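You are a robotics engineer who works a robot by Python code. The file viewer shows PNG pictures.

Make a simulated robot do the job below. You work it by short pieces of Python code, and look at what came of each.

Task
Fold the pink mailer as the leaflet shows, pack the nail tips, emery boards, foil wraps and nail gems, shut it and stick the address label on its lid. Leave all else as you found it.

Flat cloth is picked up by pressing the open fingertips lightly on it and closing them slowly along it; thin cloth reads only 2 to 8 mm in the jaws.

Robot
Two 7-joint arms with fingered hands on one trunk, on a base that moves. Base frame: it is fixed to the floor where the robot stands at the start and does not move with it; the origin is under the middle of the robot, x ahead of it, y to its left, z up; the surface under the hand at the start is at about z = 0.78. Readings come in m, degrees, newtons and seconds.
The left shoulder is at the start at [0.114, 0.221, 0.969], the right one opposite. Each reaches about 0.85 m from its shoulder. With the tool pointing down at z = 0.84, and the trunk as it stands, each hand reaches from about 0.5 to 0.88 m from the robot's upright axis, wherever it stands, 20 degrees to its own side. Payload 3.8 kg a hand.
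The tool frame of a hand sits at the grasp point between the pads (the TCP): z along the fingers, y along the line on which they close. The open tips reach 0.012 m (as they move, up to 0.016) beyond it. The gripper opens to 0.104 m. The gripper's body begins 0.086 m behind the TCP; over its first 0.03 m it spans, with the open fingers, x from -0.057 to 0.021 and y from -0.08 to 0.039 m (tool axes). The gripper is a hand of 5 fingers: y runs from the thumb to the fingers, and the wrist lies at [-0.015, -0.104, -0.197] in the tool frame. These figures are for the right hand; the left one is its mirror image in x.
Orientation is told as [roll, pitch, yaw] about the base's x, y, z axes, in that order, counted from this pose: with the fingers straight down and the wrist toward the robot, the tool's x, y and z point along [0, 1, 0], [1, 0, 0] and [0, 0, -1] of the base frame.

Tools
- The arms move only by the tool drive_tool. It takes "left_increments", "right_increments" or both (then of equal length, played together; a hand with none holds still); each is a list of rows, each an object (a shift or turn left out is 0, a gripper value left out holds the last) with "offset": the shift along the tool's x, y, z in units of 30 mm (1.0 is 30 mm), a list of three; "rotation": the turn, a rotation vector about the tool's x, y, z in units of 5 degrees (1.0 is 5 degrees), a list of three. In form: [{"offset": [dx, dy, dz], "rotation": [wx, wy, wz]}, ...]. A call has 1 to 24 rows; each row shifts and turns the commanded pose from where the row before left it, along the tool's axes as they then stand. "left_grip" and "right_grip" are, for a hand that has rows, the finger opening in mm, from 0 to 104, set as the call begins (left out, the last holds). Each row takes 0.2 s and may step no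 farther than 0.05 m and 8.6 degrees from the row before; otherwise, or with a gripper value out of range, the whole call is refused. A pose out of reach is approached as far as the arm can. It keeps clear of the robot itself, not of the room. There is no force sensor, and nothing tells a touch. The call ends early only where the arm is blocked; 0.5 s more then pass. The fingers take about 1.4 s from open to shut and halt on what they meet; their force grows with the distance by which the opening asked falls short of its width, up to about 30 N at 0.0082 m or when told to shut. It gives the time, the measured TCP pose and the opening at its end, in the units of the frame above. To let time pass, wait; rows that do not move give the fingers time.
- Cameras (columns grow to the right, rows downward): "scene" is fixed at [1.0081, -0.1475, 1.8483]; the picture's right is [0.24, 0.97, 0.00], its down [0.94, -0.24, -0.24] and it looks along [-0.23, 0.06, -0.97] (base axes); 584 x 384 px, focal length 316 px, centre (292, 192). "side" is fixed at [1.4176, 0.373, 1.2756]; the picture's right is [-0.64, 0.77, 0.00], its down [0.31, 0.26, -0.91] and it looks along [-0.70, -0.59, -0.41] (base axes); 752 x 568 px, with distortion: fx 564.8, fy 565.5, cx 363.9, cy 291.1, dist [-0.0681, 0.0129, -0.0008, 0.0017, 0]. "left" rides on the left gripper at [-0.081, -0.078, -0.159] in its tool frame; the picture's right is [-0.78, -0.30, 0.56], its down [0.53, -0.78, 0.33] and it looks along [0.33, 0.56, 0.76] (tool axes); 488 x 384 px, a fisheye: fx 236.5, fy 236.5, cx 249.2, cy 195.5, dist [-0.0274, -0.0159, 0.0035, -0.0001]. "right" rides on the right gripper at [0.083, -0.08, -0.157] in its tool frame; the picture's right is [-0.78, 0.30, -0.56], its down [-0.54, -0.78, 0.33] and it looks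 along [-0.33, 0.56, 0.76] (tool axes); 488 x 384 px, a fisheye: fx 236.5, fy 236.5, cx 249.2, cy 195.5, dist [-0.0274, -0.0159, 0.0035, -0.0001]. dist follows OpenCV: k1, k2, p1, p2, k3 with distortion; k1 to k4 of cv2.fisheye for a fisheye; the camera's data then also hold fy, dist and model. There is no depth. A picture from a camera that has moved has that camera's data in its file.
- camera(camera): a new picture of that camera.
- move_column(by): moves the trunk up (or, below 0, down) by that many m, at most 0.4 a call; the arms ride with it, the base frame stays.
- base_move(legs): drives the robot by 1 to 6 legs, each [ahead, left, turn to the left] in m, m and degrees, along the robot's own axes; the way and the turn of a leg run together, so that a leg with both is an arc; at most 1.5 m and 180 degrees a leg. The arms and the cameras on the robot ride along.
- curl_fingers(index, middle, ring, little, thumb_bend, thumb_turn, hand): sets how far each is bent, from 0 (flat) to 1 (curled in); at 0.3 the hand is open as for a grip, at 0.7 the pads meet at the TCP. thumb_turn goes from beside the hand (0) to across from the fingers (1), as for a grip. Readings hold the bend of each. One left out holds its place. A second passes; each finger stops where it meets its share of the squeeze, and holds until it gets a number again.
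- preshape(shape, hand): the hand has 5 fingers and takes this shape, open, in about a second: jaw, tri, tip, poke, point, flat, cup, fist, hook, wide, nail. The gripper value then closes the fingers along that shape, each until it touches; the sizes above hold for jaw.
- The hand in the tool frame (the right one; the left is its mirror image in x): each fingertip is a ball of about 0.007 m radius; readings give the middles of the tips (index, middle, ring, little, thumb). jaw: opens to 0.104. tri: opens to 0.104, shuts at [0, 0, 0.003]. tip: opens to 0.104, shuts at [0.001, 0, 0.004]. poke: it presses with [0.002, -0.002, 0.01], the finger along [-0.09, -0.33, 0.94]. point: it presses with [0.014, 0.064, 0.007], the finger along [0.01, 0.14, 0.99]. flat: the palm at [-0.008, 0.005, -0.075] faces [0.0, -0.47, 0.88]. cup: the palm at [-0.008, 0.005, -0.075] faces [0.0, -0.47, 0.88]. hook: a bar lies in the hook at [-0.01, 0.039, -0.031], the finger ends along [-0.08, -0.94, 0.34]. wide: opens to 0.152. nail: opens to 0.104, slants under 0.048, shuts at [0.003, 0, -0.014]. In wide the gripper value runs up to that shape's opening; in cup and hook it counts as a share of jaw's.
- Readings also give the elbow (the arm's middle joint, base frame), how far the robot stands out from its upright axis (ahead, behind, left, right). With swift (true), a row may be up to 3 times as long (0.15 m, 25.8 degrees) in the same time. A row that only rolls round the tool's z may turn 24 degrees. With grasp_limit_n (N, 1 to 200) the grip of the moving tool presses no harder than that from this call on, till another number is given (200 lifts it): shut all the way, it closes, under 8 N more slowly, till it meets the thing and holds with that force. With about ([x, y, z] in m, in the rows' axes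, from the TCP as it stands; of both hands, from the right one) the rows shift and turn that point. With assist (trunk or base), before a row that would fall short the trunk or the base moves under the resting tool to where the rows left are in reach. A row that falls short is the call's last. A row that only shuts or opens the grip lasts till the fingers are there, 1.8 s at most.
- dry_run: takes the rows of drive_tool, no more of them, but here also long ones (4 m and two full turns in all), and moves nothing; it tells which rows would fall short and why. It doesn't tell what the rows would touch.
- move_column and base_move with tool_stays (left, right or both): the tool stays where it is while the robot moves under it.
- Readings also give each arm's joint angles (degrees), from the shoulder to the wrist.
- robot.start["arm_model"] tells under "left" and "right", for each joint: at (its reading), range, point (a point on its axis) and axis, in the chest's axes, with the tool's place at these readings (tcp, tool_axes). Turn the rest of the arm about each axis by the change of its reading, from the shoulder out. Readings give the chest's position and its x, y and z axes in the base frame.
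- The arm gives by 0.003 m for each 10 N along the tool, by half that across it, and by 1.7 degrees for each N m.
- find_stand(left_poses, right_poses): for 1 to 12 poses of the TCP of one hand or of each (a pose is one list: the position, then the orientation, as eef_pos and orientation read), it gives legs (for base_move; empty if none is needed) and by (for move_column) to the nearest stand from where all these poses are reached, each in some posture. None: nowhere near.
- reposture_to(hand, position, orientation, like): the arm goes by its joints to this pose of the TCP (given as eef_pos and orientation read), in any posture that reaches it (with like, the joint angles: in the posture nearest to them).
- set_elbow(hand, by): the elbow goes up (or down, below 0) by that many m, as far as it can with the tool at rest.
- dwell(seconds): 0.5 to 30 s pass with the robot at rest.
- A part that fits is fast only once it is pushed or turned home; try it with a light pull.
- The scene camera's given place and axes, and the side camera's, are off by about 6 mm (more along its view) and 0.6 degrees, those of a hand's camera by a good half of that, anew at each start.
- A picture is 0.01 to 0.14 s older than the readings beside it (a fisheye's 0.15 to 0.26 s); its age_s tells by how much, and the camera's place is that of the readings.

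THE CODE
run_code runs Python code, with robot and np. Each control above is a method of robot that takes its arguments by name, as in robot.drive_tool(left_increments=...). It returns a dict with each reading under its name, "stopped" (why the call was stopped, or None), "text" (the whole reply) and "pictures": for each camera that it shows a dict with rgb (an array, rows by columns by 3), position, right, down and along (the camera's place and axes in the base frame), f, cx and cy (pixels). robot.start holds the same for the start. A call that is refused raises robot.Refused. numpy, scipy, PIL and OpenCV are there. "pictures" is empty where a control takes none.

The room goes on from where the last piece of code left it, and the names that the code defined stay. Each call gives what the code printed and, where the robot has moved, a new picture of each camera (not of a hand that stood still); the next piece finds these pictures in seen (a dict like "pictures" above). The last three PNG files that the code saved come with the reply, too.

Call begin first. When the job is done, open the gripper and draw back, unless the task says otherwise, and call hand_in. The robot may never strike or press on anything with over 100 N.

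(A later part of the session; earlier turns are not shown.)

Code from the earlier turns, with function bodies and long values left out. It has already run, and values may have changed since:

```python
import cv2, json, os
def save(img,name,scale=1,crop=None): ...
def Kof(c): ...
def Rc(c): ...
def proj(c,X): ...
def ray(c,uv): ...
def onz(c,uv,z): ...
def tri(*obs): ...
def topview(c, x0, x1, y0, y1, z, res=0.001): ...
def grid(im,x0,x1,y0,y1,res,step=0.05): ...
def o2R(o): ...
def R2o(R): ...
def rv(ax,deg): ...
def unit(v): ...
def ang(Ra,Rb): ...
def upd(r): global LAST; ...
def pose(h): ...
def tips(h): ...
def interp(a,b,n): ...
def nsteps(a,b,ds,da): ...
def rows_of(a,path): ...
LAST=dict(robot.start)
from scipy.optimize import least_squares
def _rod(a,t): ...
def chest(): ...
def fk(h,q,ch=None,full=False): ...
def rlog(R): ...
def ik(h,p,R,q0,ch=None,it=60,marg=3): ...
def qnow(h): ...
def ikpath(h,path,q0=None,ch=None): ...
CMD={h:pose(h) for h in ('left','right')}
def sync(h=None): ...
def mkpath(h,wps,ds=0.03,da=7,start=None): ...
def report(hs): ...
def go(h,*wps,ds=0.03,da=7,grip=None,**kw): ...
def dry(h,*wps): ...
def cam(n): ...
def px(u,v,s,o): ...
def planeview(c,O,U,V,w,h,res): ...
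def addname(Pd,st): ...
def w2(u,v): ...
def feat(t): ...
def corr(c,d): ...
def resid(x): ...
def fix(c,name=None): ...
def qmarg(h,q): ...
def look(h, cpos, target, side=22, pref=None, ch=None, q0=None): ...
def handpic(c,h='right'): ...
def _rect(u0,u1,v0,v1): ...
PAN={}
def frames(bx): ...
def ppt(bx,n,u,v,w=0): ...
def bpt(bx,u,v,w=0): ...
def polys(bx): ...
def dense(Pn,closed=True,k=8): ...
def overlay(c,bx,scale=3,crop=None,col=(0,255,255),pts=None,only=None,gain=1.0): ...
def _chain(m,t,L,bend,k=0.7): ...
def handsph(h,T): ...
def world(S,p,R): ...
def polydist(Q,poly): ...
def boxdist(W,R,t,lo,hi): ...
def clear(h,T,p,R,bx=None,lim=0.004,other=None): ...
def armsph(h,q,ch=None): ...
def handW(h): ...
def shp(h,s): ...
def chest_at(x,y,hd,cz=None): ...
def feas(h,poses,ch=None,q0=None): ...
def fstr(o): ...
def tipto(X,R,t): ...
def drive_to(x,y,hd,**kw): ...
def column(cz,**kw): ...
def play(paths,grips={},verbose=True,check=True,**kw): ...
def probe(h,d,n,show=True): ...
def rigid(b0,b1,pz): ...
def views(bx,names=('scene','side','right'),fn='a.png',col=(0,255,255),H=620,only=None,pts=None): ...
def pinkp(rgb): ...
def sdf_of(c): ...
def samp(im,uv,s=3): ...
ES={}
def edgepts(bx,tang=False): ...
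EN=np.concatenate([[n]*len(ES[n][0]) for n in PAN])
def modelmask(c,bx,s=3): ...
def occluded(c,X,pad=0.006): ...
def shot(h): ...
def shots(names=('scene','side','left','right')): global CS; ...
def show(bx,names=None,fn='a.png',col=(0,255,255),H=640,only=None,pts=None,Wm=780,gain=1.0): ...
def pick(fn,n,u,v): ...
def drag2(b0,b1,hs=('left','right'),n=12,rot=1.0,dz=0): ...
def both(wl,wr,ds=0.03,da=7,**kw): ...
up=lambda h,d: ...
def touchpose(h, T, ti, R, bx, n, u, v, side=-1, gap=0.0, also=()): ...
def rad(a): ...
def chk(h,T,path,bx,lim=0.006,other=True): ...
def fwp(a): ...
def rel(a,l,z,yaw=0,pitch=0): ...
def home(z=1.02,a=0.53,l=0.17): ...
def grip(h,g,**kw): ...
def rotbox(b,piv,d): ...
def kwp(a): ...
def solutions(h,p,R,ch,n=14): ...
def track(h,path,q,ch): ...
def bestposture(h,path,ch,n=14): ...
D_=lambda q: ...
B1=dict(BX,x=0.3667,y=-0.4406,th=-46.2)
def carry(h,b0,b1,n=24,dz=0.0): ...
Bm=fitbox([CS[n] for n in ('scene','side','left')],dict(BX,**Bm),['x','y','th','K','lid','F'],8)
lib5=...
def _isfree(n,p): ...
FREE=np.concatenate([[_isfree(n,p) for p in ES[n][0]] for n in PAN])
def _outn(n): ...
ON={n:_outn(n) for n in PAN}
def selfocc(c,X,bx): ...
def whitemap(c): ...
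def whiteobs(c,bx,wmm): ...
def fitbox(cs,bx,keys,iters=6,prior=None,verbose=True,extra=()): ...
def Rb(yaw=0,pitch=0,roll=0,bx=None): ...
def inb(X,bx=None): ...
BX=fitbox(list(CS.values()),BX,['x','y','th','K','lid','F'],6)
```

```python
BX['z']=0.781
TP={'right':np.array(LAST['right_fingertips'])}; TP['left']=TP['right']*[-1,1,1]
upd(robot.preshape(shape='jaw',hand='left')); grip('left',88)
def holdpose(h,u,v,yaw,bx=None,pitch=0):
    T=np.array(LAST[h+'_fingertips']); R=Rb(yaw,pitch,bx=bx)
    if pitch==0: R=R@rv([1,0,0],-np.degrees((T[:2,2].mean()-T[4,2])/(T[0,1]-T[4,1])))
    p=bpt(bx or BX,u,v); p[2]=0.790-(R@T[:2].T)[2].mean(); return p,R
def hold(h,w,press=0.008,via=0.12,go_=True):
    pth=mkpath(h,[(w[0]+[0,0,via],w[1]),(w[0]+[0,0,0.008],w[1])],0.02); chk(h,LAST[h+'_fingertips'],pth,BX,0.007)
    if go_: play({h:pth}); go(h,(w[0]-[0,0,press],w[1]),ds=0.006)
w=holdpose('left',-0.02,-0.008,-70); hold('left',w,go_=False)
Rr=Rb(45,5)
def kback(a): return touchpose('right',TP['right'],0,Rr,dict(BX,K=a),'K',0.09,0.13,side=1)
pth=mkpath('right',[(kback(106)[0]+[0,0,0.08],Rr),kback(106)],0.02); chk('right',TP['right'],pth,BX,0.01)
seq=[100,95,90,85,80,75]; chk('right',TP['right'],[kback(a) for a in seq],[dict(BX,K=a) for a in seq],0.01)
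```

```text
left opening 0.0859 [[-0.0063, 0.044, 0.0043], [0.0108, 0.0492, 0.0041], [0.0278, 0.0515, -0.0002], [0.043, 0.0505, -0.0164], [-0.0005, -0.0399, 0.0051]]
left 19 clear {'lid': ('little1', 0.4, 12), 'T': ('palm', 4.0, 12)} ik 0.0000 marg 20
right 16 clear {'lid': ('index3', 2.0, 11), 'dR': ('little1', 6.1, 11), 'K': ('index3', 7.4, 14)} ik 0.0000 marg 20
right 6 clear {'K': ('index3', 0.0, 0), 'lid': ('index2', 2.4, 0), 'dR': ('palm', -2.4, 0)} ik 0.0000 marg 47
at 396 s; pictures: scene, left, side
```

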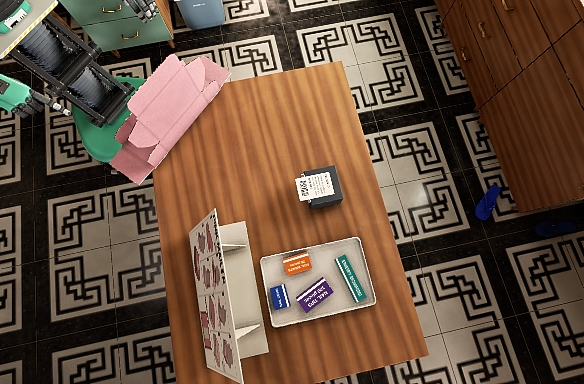

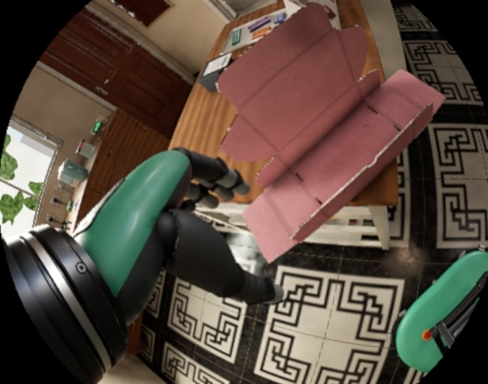

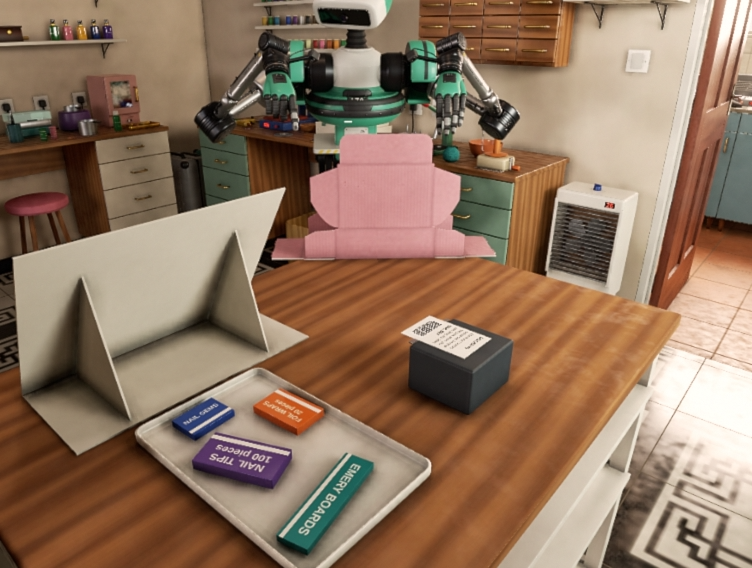

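```python
def grip(h,g,wait=0.6,**kw):
    r=upd(robot.drive_tool(**{h+'_increments':[{'offset':[0,0,0],'rotation':[0,0,0]}],h+'_grip':float(g)},**kw))
    if wait: upd(robot.dwell(seconds=wait))
    print(h,'opening',LAST[h+'_opening'],LAST[h+'_fingertips']); return r
def bv(u,v,w=0,bx=None): return rv([0,0,1],(bx or BX)['th'])@np.array([u,v,w])
def chk(h,T,path,bx,lim=0.006,other=True,quiet=False):
    S=handsph(h,T); oth=handW('left' if h=='right' else 'right') if other else None; best={}
    for i,w in enumerate(path):
        b=bx[i] if isinstance(bx,list) else bx
        for k,v in clear(h,S,*w,bx=b,lim=lim,other=oth).items():
            if k not in best or v[1]<best[k][1]: best[k]=v+(i,)
    o=ikpath(h,path[::2]+path[-1:])
    if not quiet: print(h,len(path),'clear',best,'ik %.4f'%max(a+b*0.004 for q,a,b in o),'marg %.0f'%min(qmarg(h,q) for q,a,b in o))
    return best
def safe(h,wps,ds=0.02,minc=2.0,ignore=(),bx=None):
    pth=mkpath(h,wps,ds); b=chk(h,LAST[h+'_fingertips'],pth,bx or BX,0.008)
    bad={k:v for k,v in b.items() if v[1]<minc and k not in ignore}
    if bad: raise RuntimeError('too close %s'%bad)
    play({h:pth})
def hold(h,w,press=0.008,via=(0,-0.025,0.12),ignore=()):
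    safe(h,[(w[0]+bv(*via),w[1]),(w[0]+[0,0,0.07],w[1]),(w[0]+[0,0,0.008],w[1])],ignore=ignore); go(h,(w[0]-[0,0,press],w[1]),ds=0.006)
upd(robot.dwell(seconds=0.5))
w=holdpose('left',-0.02,-0.016,-70); hold('left',w)
Rr=Rb(25,8)
safe('right',[(kback(106)[0]+bv(0,-0.03,0.08),Rr),kback(106)])
play({'right':[kback(a) for a in (100,95,90,85,80,75)]})
shots(); B1=fitbox(list(CS.values()),dict(BX,K=77),['x','y','th','K','lid','F'],6)
play({'right':[kback(a) for a in (80,85,90,95,100,106)]}); upd(robot.dwell(seconds=1))
shots(); B1=fitbox(list(CS.values()),dict(BX,K=90),['x','y','th','K','lid','F'],6); show(B1,('left','right'),'b.png')
```

```text
left 19 clear {} ik 0.0000 marg 19
  left pos [ 0.3379 -0.4411  0.7997] ori [  0.2  -0.8 -27.4] err mm [-0.9  0.6 -1.7] deg 0.3 open 0.0874 q [ 55  17 -41  63  68 -69 -50]
  left pos [ 0.34   -0.4422  0.7936] ori [  0.6  -0.9 -27.3] err mm [ 1.2 -0.5  8.2] deg 0.6 open 0.0869 q [ 55  17 -41  62  67 -68 -51]
right 16 clear {} ik 0.0000 marg 19
  right pos [ 0.44   -0.5597  0.8255] ori [ 0.   8.  67.7] err mm [-0.4  1.6 -2. ] deg 0.0 open 0.0432 q [ 52  24 -45  83  40 -74  13]
  right pos [ 0.4611 -0.5417  0.8311] ori [ 0.   8.  67.8] err mm [-0.5  0.1 -0.9] deg 0.1 open 0.0428 q [ 56  21 -45  74  41 -72   9]
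fit x=0.3637 y=-0.4475 th=-47.4(0) K=76.4(1) lid=-3.2(2) F=87.3(0) | n [183, 222, 172, 89] [0, 0, 28, 0] med 1.27
  right pos [ 0.4404 -0.5616  0.8245] ori [-0.1  7.8 67.7] err mm [-0.  -0.3 -3. ] deg 0.2 open 0.0431 q [ 52  24 -45  83  40 -74  13]
fit x=0.3643 y=-0.4465 th=-47.4(0) K=84.3(1) lid=-1.5(2) F=86.3(0) | n [180, 217, 160, 126] [0, 0, 29, 33] med 1.19
at 411 s; pictures: scene, right, left, side, b.png
```

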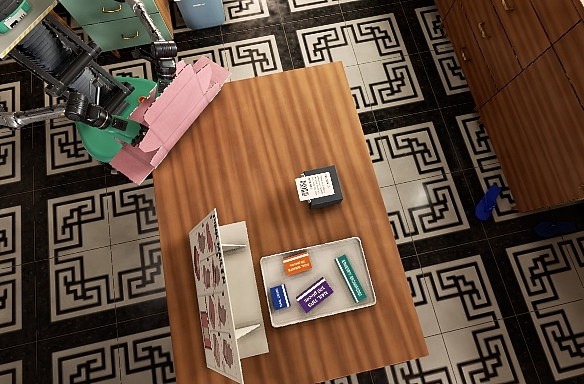

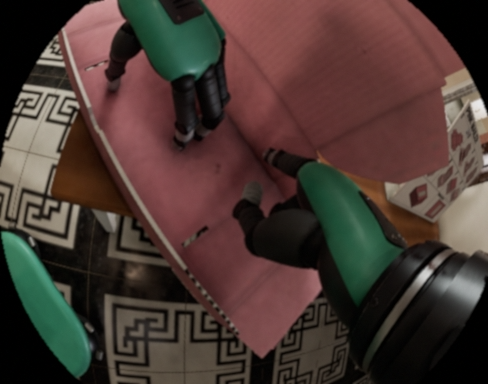

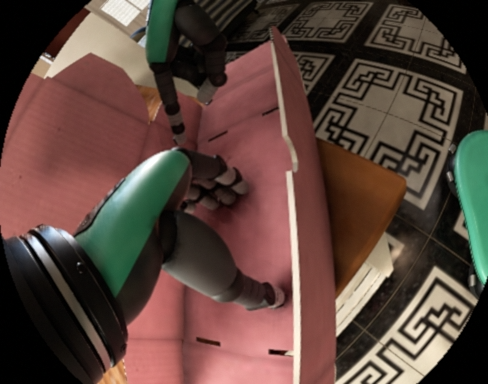

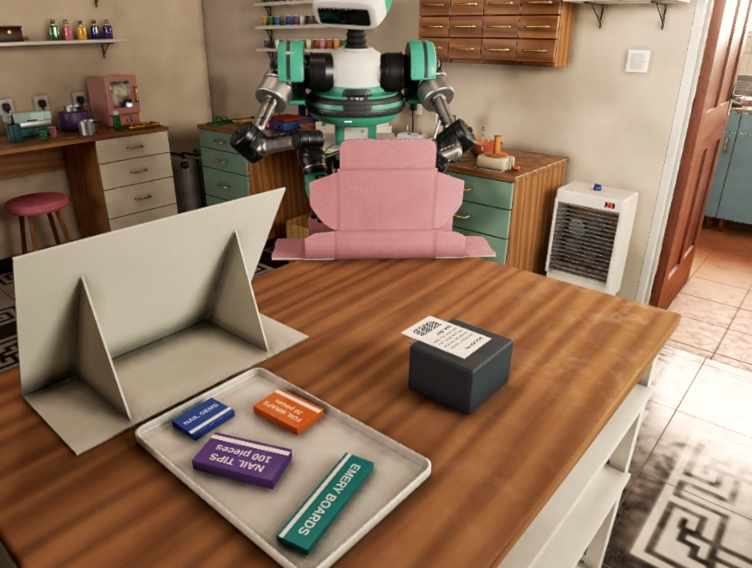

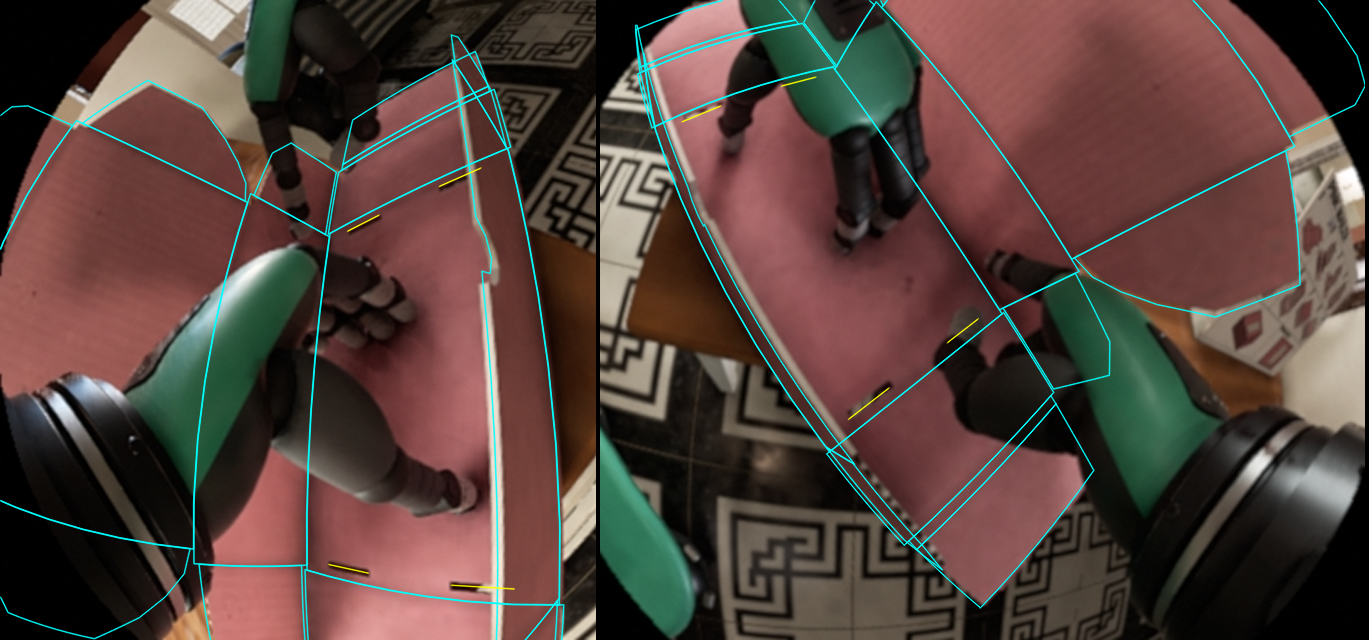

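```python
BX=dict(B1)
def earp(h,n,a,bx=None,r=0.052,hz=0.042):
    s=1 if n[2]=='R' else -1; t=-1 if n[1]=='F' else 1; bx=bx or BX
    yaw=np.interp(a,[0,110],[50,78]) if t<0 else np.interp(a,[0,60,130],[88,80,75])
    return touchpose(h,LAST[h+'_fingertips'],0,Rb(s*yaw,5),dict(bx,**{n:a}),n,s*(0.1185+r),t*(0.076+hz))
def plan_ear(h,n,amax=126,a0=-16):
    seq=list(range(a0,amax,6))+[amax]; W=[earp(h,n,a) for a in seq]; chk(h,LAST[h+'_fingertips'],W,[dict(BX,**{n:a}) for a in seq],0.01); return seq,W
seq,W=plan_ear('right','eFR')
plan_ear('right','eKR')
safe('right',[(CMD['right'][0]+bv(0.03,-0.05,0.09),None),(W[0][0]+bv(0.01,-0.01,0.11),W[0][1]),W[0]])
play({'right':W[1:]}); report(['left'])
shots(); B1=fitbox(list(CS.values()),dict(BX,eFR=seq[-1]-3),['x','y','th','K','F','eFR'],6); show(B1,('left','right'),'b.png')
play({'right':[earp('right','eFR',a) for a in range(120,59,-6)]})
shots(); B2=fitbox(list(CS.values()),dict(B1,eFR=85),['x','y','th','K','F','eFR'],6); show(B2,('left','right'),'a.png')
```

```text
right 25 clear {'eFR': ('index3', 0.0, 0)} ik 0.0000 marg 33
right 25 clear {'eKR': ('index2', -0.0, 0)} ik 0.0987 marg 19
right 19 clear {} ik 0.0000 marg 25
  right pos [ 0.415  -0.725   0.8133] ori [ 0.1  4.8 92.9] err mm [-1.7 -0.5 -2.1] deg 0.4 open 0.0431 q [ 26  53 -30 111  64 -66 -15]
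  right pos [ 0.4573 -0.6085  0.8174] ori [  0.    4.7 120.3] err mm [-0.7 -0.1 -2.5] deg 0.4 open 0.06 q [ 54  28 -40  72  72 -79 -54]
  left pos [ 0.3404 -0.4405  0.793 ] ori [  0.5  -1.  -27.2] err mm [1.6 1.2 7.6] deg 0.5 open 0.0851 q [ 55  17 -41  62  67 -68 -50]
fit x=0.3649 y=-0.4484 th=-47.0(0) K=84.2(0) F=83.9(0) eFR=95.1(2) | n [186, 228, 156, 176] [0, 0, 27, 31] med 1.20
  right pos [ 0.4736 -0.6841  0.7952] ori [ -0.2   4.7 108. ] err mm [-1.4 -0.1 -2.6] deg 0.4 open 0.0594 q [ 40  41 -34  86  72 -72 -44]
fit x=0.3644 y=-0.4480 th=-47.3(0) K=83.8(0) F=87.1(0) eFR=36.2(2) | n [188, 219, 174, 144] [0, 0, 28, 23] med 1.21
at 423 s; pictures: scene, right, side, b.png, a.png
```

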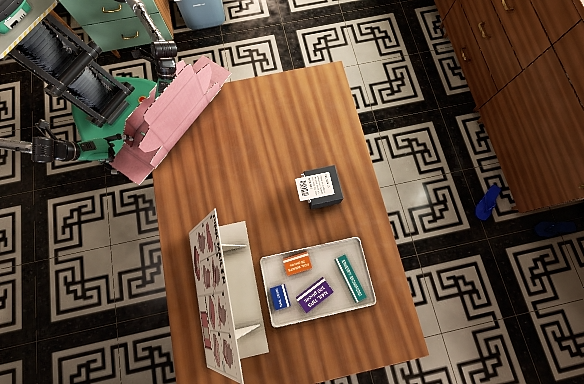

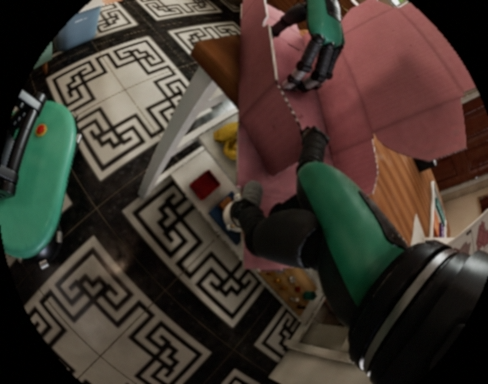

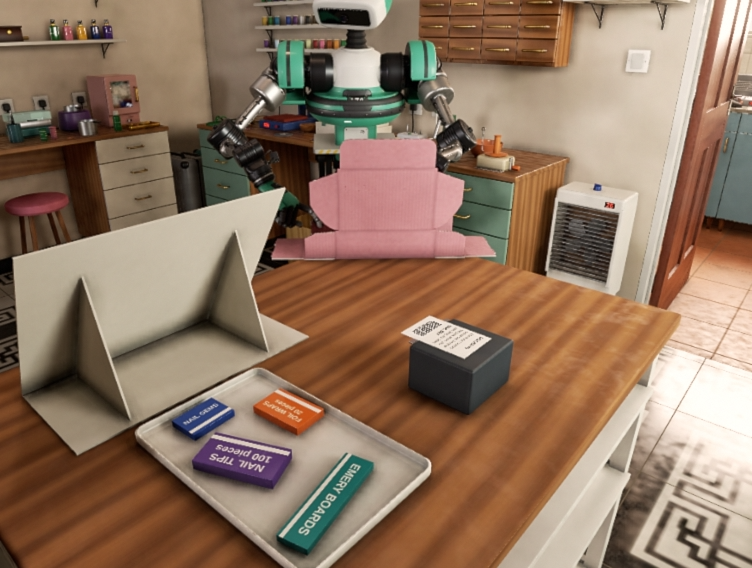

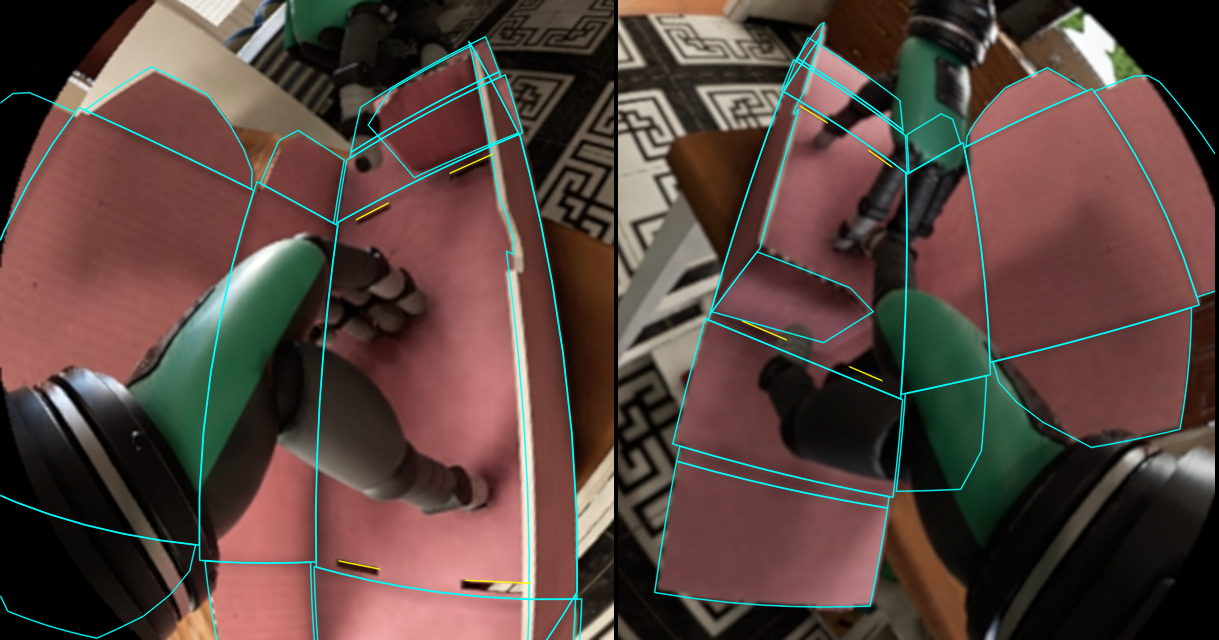

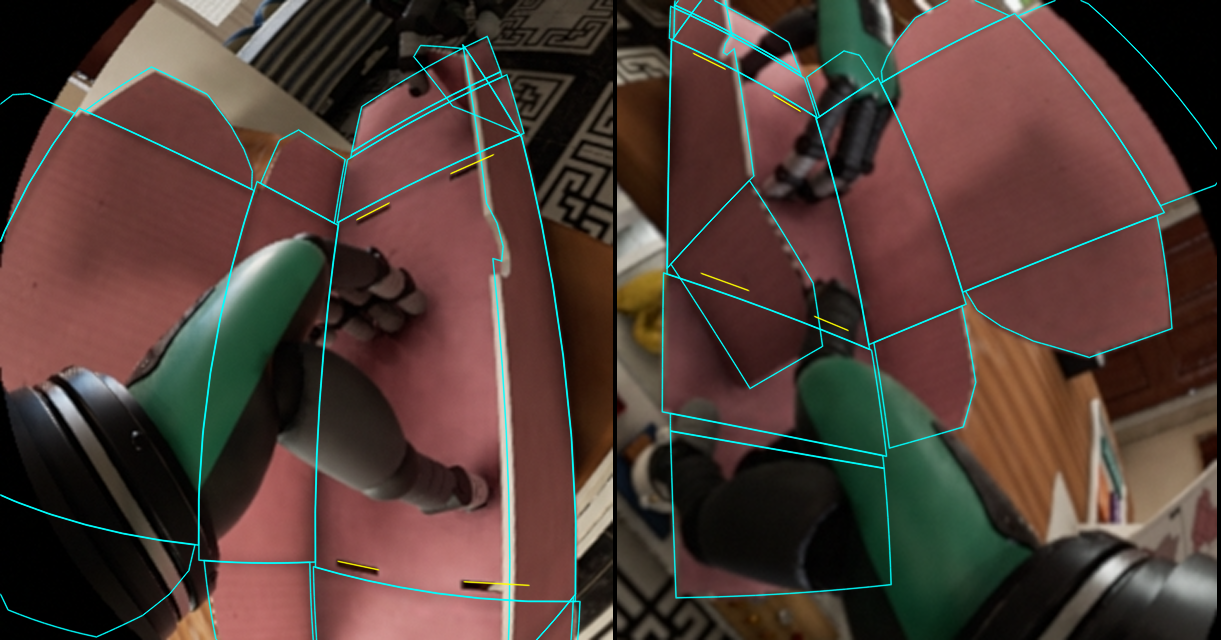

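```python
print(LAST['right_fingertips'],LAST['right_bend']); print(inb(tips('right')))
save(CS['right']['rgb'],'a.png',3)
```

```text
[[-0.0028, 0.1012, -0.0432], [-0.009, -0.0068, -0.0573], [-0.0252, -0.0087, -0.062], [-0.0375, -0.0105, -0.065], [0.0179, 0.0312, -0.026]] [0.0, 1.0, 1.0, 0.98, 1.0, 0.87]
[[ 0.155  -0.0346  0.049 ]
 [ 0.2544 -0.0733  0.0719]
 [ 0.2625 -0.0592  0.0768]
 [ 0.269  -0.0487  0.08  ]
 [ 0.2111 -0.083   0.0375]]
at 423 s; pictures: a.png
```

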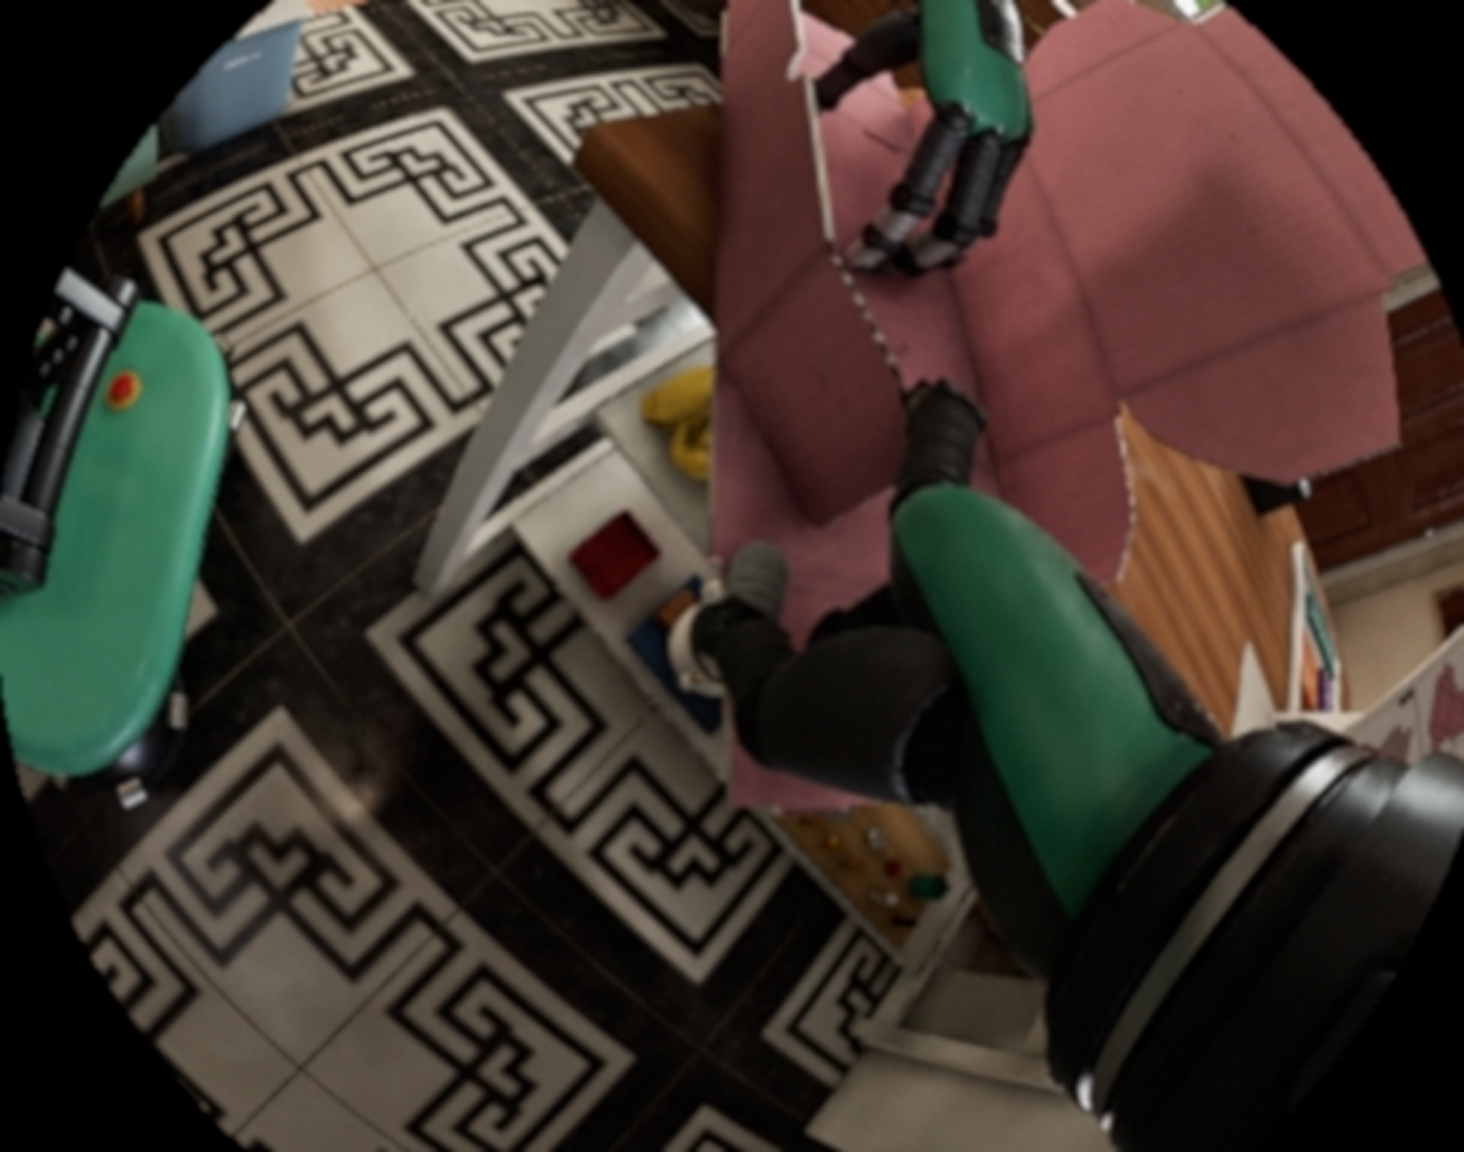

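```python
go('right',(CMD['right'][0]+bv(0,0.005,0.04),None),(CMD['right'][0]+bv(0.02,0.0,0.08),None),ds=0.008); print(LAST['right_fingertips'][0])
upd(robot.preshape(shape='point',hand='right')); upd(robot.dwell(seconds=1)); print(LAST['right_fingertips'])
shots(); BX=fitbox(list(CS.values()),dict(B2,eFR=50),['x','y','th','K','F','eFR'],6); show(BX,('left','right'),'a.png')
```

```text
right pos [ 0.4872 -0.6989  0.8753] ori [ -0.2   4.7 108. ] err mm [-1.3 -0.2 -2.5] deg 0.4 open 0.0559 q [ 46  46 -31  91  77 -80 -40]
[-0.0035, 0.0964, -0.0414]
[[0.0143, 0.0627, 0.0002], [-0.009, -0.0068, -0.0573], [-0.0249, -0.0088, -0.0631], [-0.0368, -0.0096, -0.0664], [0.0178, 0.031, -0.0271]]
fit x=0.3653 y=-0.4473 th=-47.1(0) K=84.3(0) F=86.1(0) eFR=50.6(1) | n [195, 223, 183, 206] [0, 0, 28, 38] med 1.19
at 428 s; pictures: scene, right, side, a.png
```

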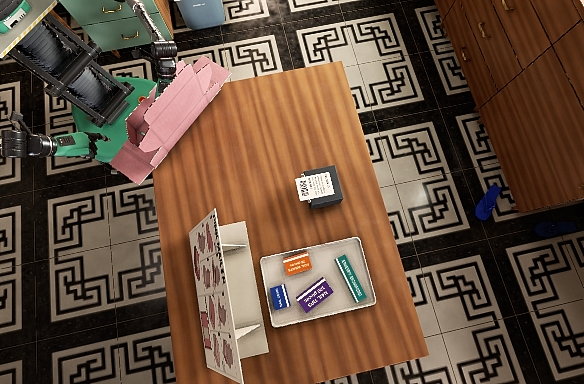

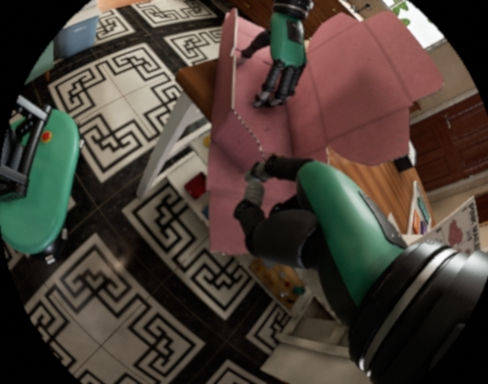

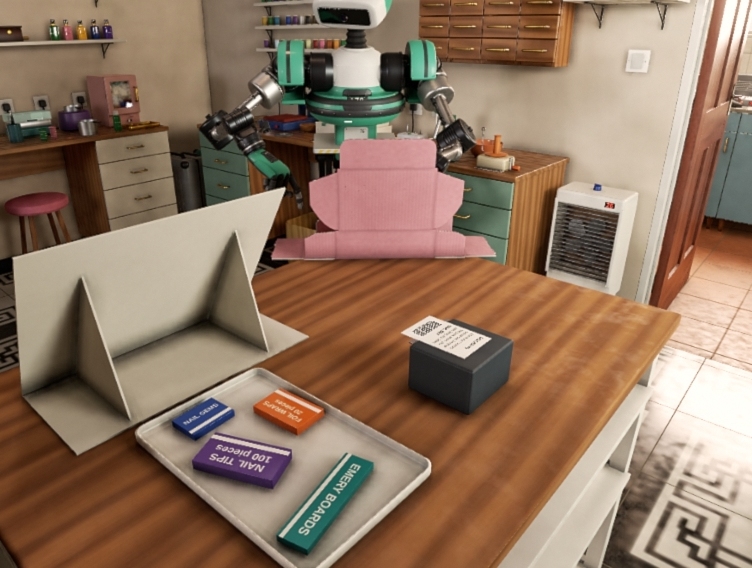

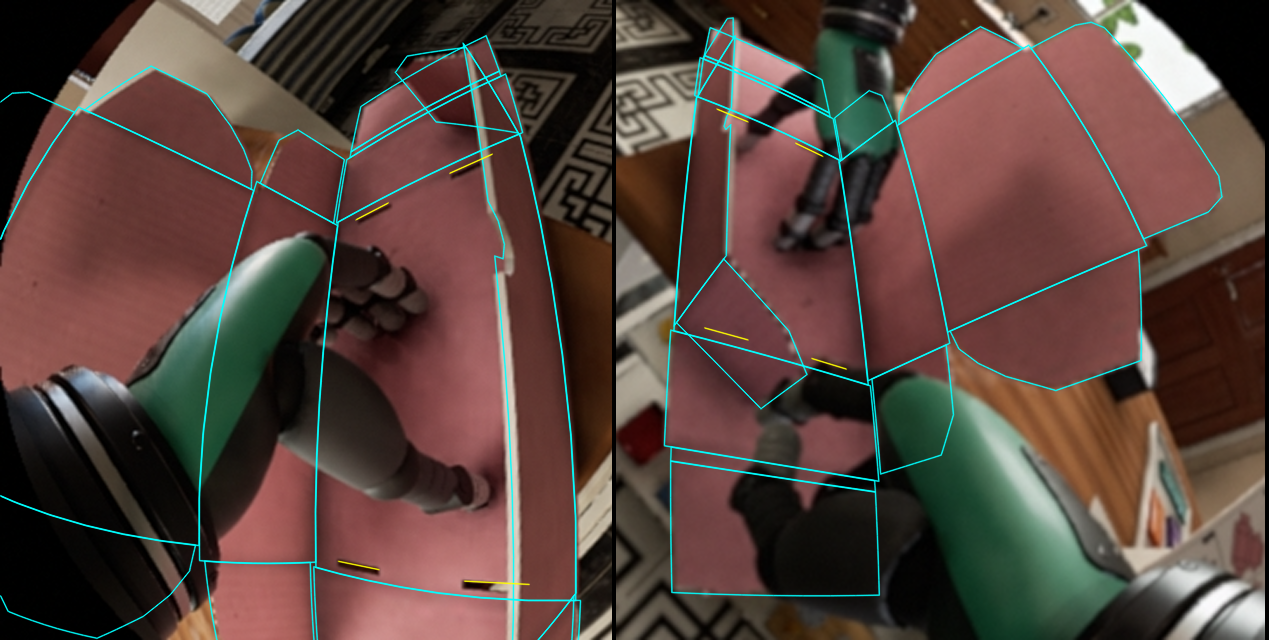

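```python
TP={'right':np.array(LAST['right_fingertips'])}; TP['left']=TP['right']*[-1,1,1]
def earp(h,n,a,bx=None,r=0.048,hz=0.040):
    s=1 if n[2]=='R' else -1; t=-1 if n[1]=='F' else 1; bx=bx or BX
    yaw=np.interp(a,[0,110],[30,85])
    return touchpose(h,TP[h],0,Rb(s*yaw,-15),dict(bx,**{n:a}),n,s*(0.1185+r),t*(0.076+hz))
seq,W=plan_ear('right','eFR',126,30)
safe('right',[(W[0][0]+bv(0.01,-0.01,0.07),W[0][1]),W[0]])
for a0,a1 in ((36,84),(90,126)):
    play({'right':[earp('right','eFR',a) for a in range(a0,a1+1,6)]}); print(LAST['right_fingertips'][0])
    shots(); B1=fitbox(list(CS.values()),dict(BX,eFR=a1-5),['x','y','th','F','eFR'],6)
show(B1,('left','right'),'b.png')
```

```text
right 17 clear {'eFR': ('index3', -0.0, 0)} ik 0.0000 marg 38
right 9 clear {} ik 0.0000 marg 32
  right pos [ 0.4435 -0.6702  0.8026] ori [ -0.1 -15.2  88.1] err mm [-0.5  0.3 -3.4] deg 0.3 open 0.0 q [ 19  46 -24 104  67 -45 -26]
  right pos [ 0.4697 -0.6129  0.806 ] ori [  0.  -15.4 114.7] err mm [-0.3  1.3 -2. ] deg 0.5 open 0.096 q [ 43  32 -31  71  89 -67 -66]
[0.0142, 0.0623, -0.0009]
fit x=0.3656 y=-0.4476 th=-47.2(0) F=86.3(0) eFR=92.3(6) | n [186, 227, 168, 227] [0, 0, 28, 16] med 1.07
  right pos [ 0.4544 -0.5801  0.8057] ori [ -0.4 -15.2 128. ] err mm [ 0.5  1.  -2.1] deg 0.4 open 0.096 q [ 53  23 -34  55  90 -76 -80]
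[0.013, 0.0616, -0.0005]
fit x=0.3643 y=-0.4475 th=-47.2(0) F=86.4(0) eFR=125.8(2) | n [179, 227, 165, 213] [0, 0, 30, 20] med 1.09
at 435 s; pictures: scene, right, side, b.png
```

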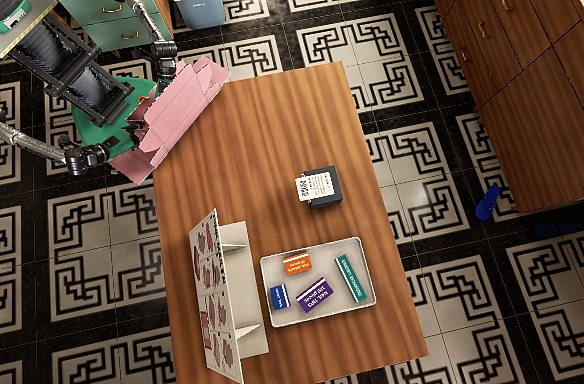

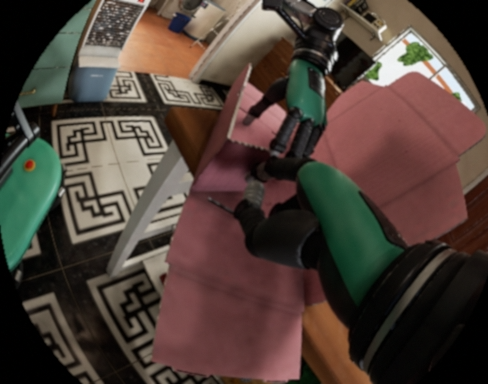

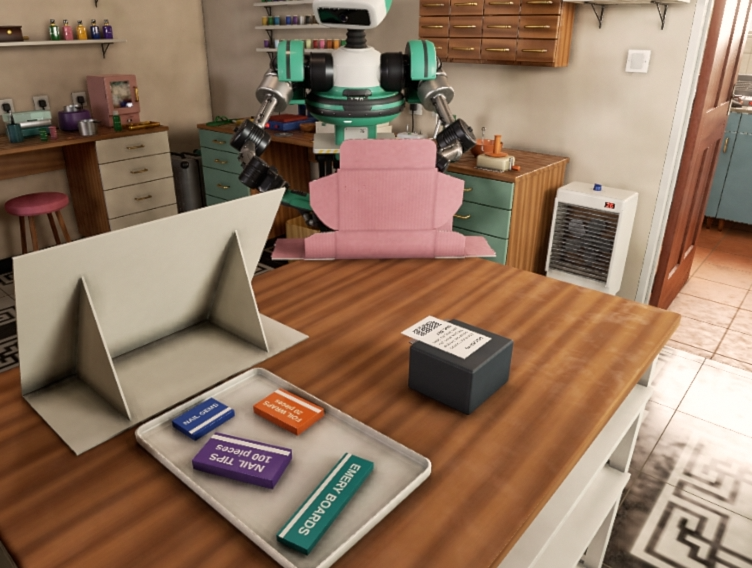

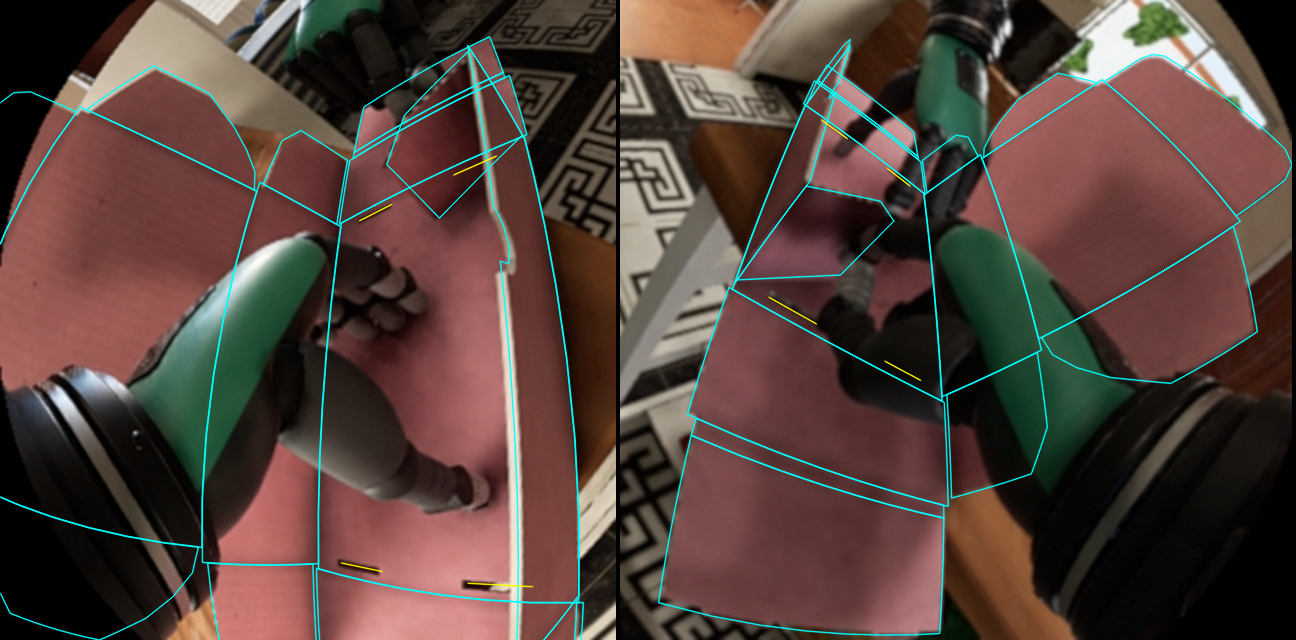

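```python
play({'right':[earp('right','eFR',a) for a in range(120,59,-6)]})
go('right',(CMD['right'][0]+bv(0.02,-0.01,0.05),None))
shots(); BX=fitbox(list(CS.values()),dict(B1,eFR=88),['x','y','th','K','F','eFR'],6); show(BX,('left','right'),'b.png')
def earK(h,n,a,y0,y1,p0,bx=None,r=0.05,hz=0.040):
    s=1 if n[2]=='R' else -1; bx=bx or BX
    return touchpose(h,TP[h],0,Rb(s*np.interp(a,[0,90],[y0,y1]),np.interp(a,[0,90],[p0,-15])),dict(bx,**{n:a}),n,s*(0.1185+r),0.076+hz)
seq=list(range(-14,127,10))
for y0,y1,p0 in ((30,60,0),(50,60,-10),(70,70,-15),(10,55,5)):
    W=[earK('right','eKR',a,y0,y1,p0) for a in seq]; print(y0,y1,p0,end=' '); chk('right',TP['right'],W,[dict(BX,eKR=a) for a in seq],0.012)
    print([clear('right',TP['right'],*w,bx=dict(BX,eKR=a),lim=0.001).get('eKR') for a,w in zip(seq,W)][::3], np.round([inb(w[0]+w[1]@TP['right'][0]) for w in W[::4]],3).tolist())
```

```text
right pos [ 0.4645 -0.6399  0.8061] ori [ -0.3 -15.2 103.2] err mm [ 0.1  0.7 -1.3] deg 0.4 open 0.096 q [ 33  40 -29  86  84 -56 -51]
  right pos [ 0.47   -0.6627  0.855 ] ori [ -0.3 -15.1 103.2] err mm [-0.7 -0.6 -2.4] deg 0.4 open 0.096 q [ 33  46 -25  93  86 -60 -47]
fit x=0.3672 y=-0.4477 th=-46.6(0) K=85.2(0) F=83.8(0) eFR=356.2(1) | n [214, 220, 185, 216] [0, 0, 28, 22] med 1.24
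30 60 0 right 15 clear {'eKR': ('thumb2', 0.0, 0), 'dR': ('palm', 5.6, 0)} ik 0.0000 marg 25
[('thumb2', 0.0), ('index2', -0.0), ('index2', -0.0), ('index3', 0.0), ('index3', -0.0)] [[0.151, 0.157, 0.033], [0.169, 0.068, 0.041], [0.146, 0.037, 0.043], [0.112, 0.029, 0.044]]
50 60 -10 right 15 clear {'eKR': ('index2', -0.1, 6)} ik 0.0377 marg 23
[('thumb2', 0.0), ('index2', -0.0), ('index2', -0.1), ('index3', -0.0), ('index3', -0.0)] [[0.152, 0.151, 0.034], [0.168, 0.067, 0.041], [0.146, 0.037, 0.043], [0.112, 0.029, 0.044]]
70 70 -15 right 15 clear {'eKR': ('thumb3', -0.0, 0)} ik 0.0750 marg 23
[('thumb3', -0.0), ('index2', 0.0), ('index3', -0.0), ('index3', 0.0), ('index3', -0.0)] [[0.16, 0.118, 0.037], [0.167, 0.065, 0.041], [0.146, 0.037, 0.043], [0.112, 0.029, 0.044]]
10 55 5 right 15 clear {'eKR': ('thumb2', 0.0, 0), 'dR': ('palm', -15.2, 0)} ik 0.0000 marg 35
[('thumb2', 0.0), ('thumb3', 0.0), ('index2', -0.0), ('index3', 0.0), ('index3', -0.0)] [[0.152, 0.152, 0.034], [0.169, 0.068, 0.041], [0.146, 0.037, 0.043], [0.112, 0.029, 0.044]]
at 438 s; pictures: scene, right, side, b.png
```

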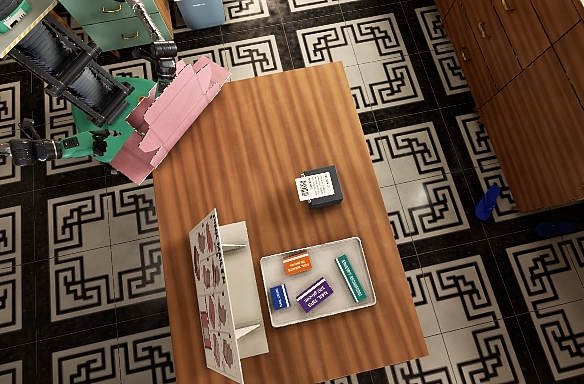

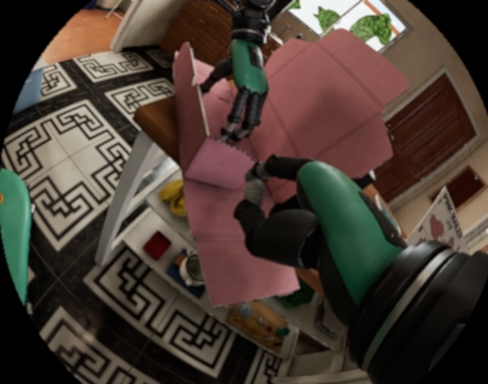

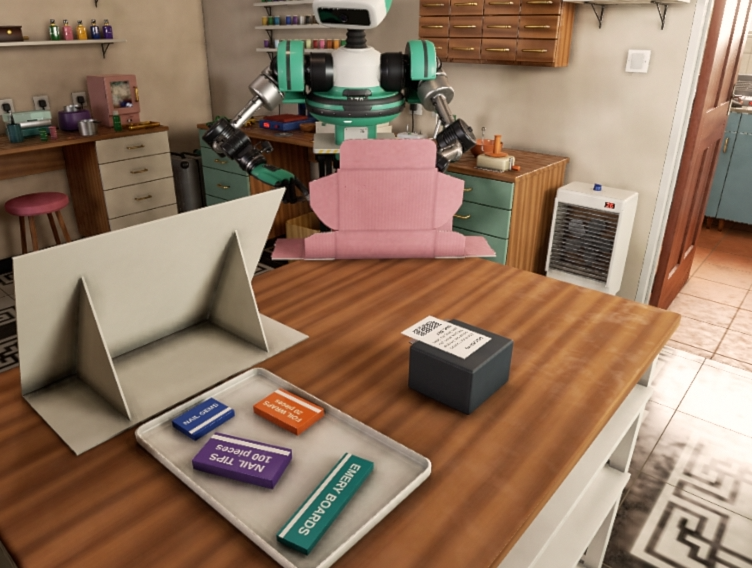

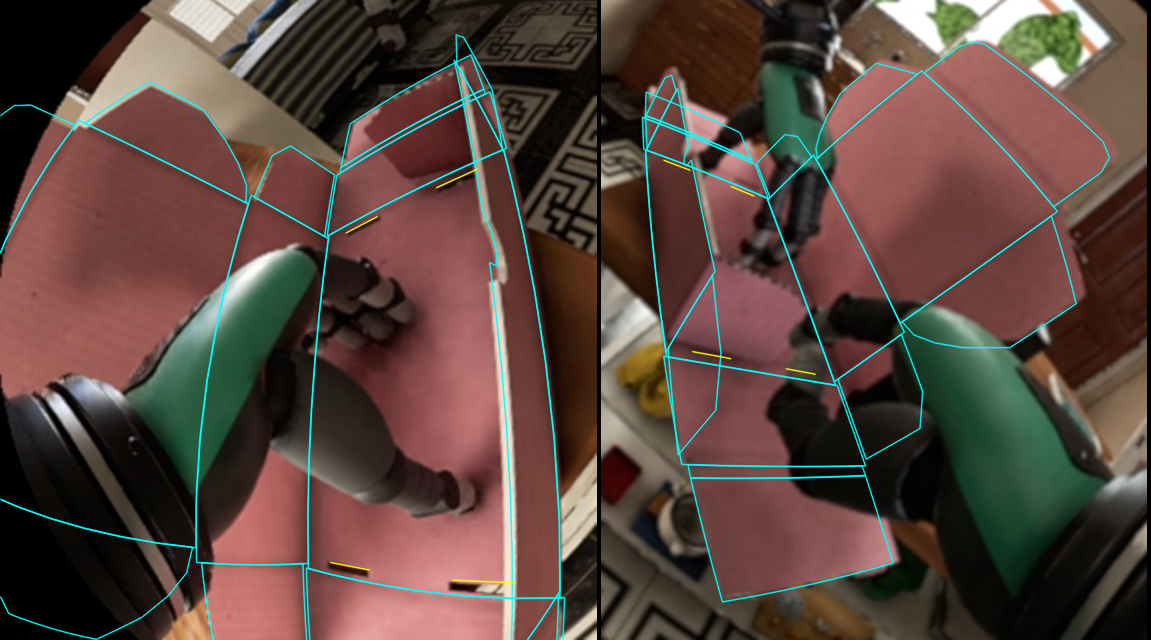

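```python
src=lib5[lib5.index('def fitbox'):lib5.index('def Rb(')].replace("diff_step=0.003,max_nfev=8)","diff_step=0.003,max_nfev=8,bounds=(np.minimum(100+(x00-x0)/sc-lim,99.9),np.maximum(100+(x00-x0)/sc+lim,100.1)))").replace("    for it in range(iters):","    lim=np.array([60 if k in ('x','y','z','th') else span for k in keys])\n    for it in range(iters):",1).replace("extra=()):","extra=(),span=25):")
exec(src)
BX=fitbox(list(CS.values()),dict(B1,eFR=85),['x','y','th','K','F','eFR'],6,extra=[(pick('b.png','left',413,177),'eFR',0.190,-0.080),(pick('b.png','right',783,362),'eFR',0.190,-0.080)]); show(BX,('left','right'),'b.png')
def touchpose(h,T,ti,R,bx,n,u,v,side=-1,gap=0.0,also=(),parts=None):
    S=handsph(h,T); Rp,tp=frames(bx)[n]; nrm=Rp[:,2]*side
    S0=S[0] if parts is None else S[0][[any(a.startswith(b) for b in parts) for a in S[1]]]
    p=ppt(bx,n,u,v,side*(0.008+gap))-R@np.array(T[ti])
    for _ in range(4):
        W=world(S0,p,R); Q=(W[:,:3]-tp)@Rp; Qf=Q*[1,1,0]; e=polydist(Qf,PAN[n][3])
        for m in also: e=np.minimum(e,polydist(Qf,PAN[m][3]))
        rr=W[:,3]+0.001; ok=(e<rr)&(Q[:,2]*side>-0.03)
        if not ok.any(): break
        need=(np.sqrt(rr[ok]**2-e[ok]**2)+gap-Q[ok,2]*side).max()
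        if abs(need)<1e-4: break
        p=p+nrm*need
    return p,R
def earK(h,n,a,y0,y1,p0,bx=None,r=0.05,hz=0.042):
    s=1 if n[2]=='R' else -1; bx=bx or BX
    return touchpose(h,TP[h],0,Rb(s*np.interp(a,[0,90],[y0,y1]),np.interp(a,[0,90],[p0,-15])),dict(bx,**{n:a}),n,s*(0.1185+r),0.076+hz,parts=('index',))
for y0,y1,p0 in ((30,60,5),(45,60,0),(60,65,-5),(50,65,10)):
    W=[earK('right','eKR',a,y0,y1,p0) for a in seq]; print(y0,y1,p0,end=' '); chk('right',TP['right'],W,[dict(BX,eKR=a) for a in seq],0.012)
    print([clear('right',TP['right'],*w,bx=dict(BX,eKR=a),lim=0.001).get('eKR') for a,w in zip(seq,W)][::3], np.round([inb(w[0]+w[1]@TP['right'][0]) for w in W[::4]],3).tolist())
```

```text
fit x=0.3672 y=-0.4475 th=-46.7(0) K=85.0(0) F=83.6(0) eFR=85.3(2) | n [214, 226, 179, 215] [0, 0, 30, 22] med 1.24
30 60 5 right 15 clear {'eKR': ('index2', -0.0, 0), 'dR': ('palm', 8.9, 0), 'eFR': ('thumb2', 8.8, 14)} ik 0.0000 marg 46
[('index2', -0.0), ('index2', -0.0), ('index2', 0.0), ('index3', -0.0), ('index3', 0.0)] [[0.164, 0.104, 0.04], [0.168, 0.068, 0.043], [0.146, 0.037, 0.046], [0.112, 0.03, 0.046]]
45 60 0 right 15 clear {'eKR': ('index2', 0.0, 0), 'eFR': ('thumb2', 8.8, 14)} ik 0.0000 marg 42
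[('index2', 0.0), ('index2', -0.0), ('index2', 0.0), ('index3', -0.0), ('index3', 0.0)] [[0.164, 0.105, 0.04], [0.168, 0.067, 0.043], [0.146, 0.037, 0.046], [0.112, 0.03, 0.046]]
60 65 -5 right 15 clear {'eKR': ('index2', -0.0, 0)} ik 0.0196 marg 23
[('index2', -0.0), ('index2', -0.0), ('index3', -0.0), ('index3', -0.0), ('index3', 0.0)] [[0.164, 0.105, 0.04], [0.168, 0.066, 0.043], [0.146, 0.037, 0.046], [0.112, 0.03, 0.046]]
50 65 10 right 15 clear {'eKR': ('index2', -0.0, 0), 'dR': ('palm', 4.6, 0)} ik 0.0002 marg 15
[('index2', -0.0), ('index2', -0.0), ('index2', 0.0), ('index3', -0.0), ('index3', 0.0)] [[0.165, 0.101, 0.04], [0.168, 0.067, 0.043], [0.146, 0.037, 0.046], [0.112, 0.03, 0.046]]
at 438 s; pictures: b.png
```

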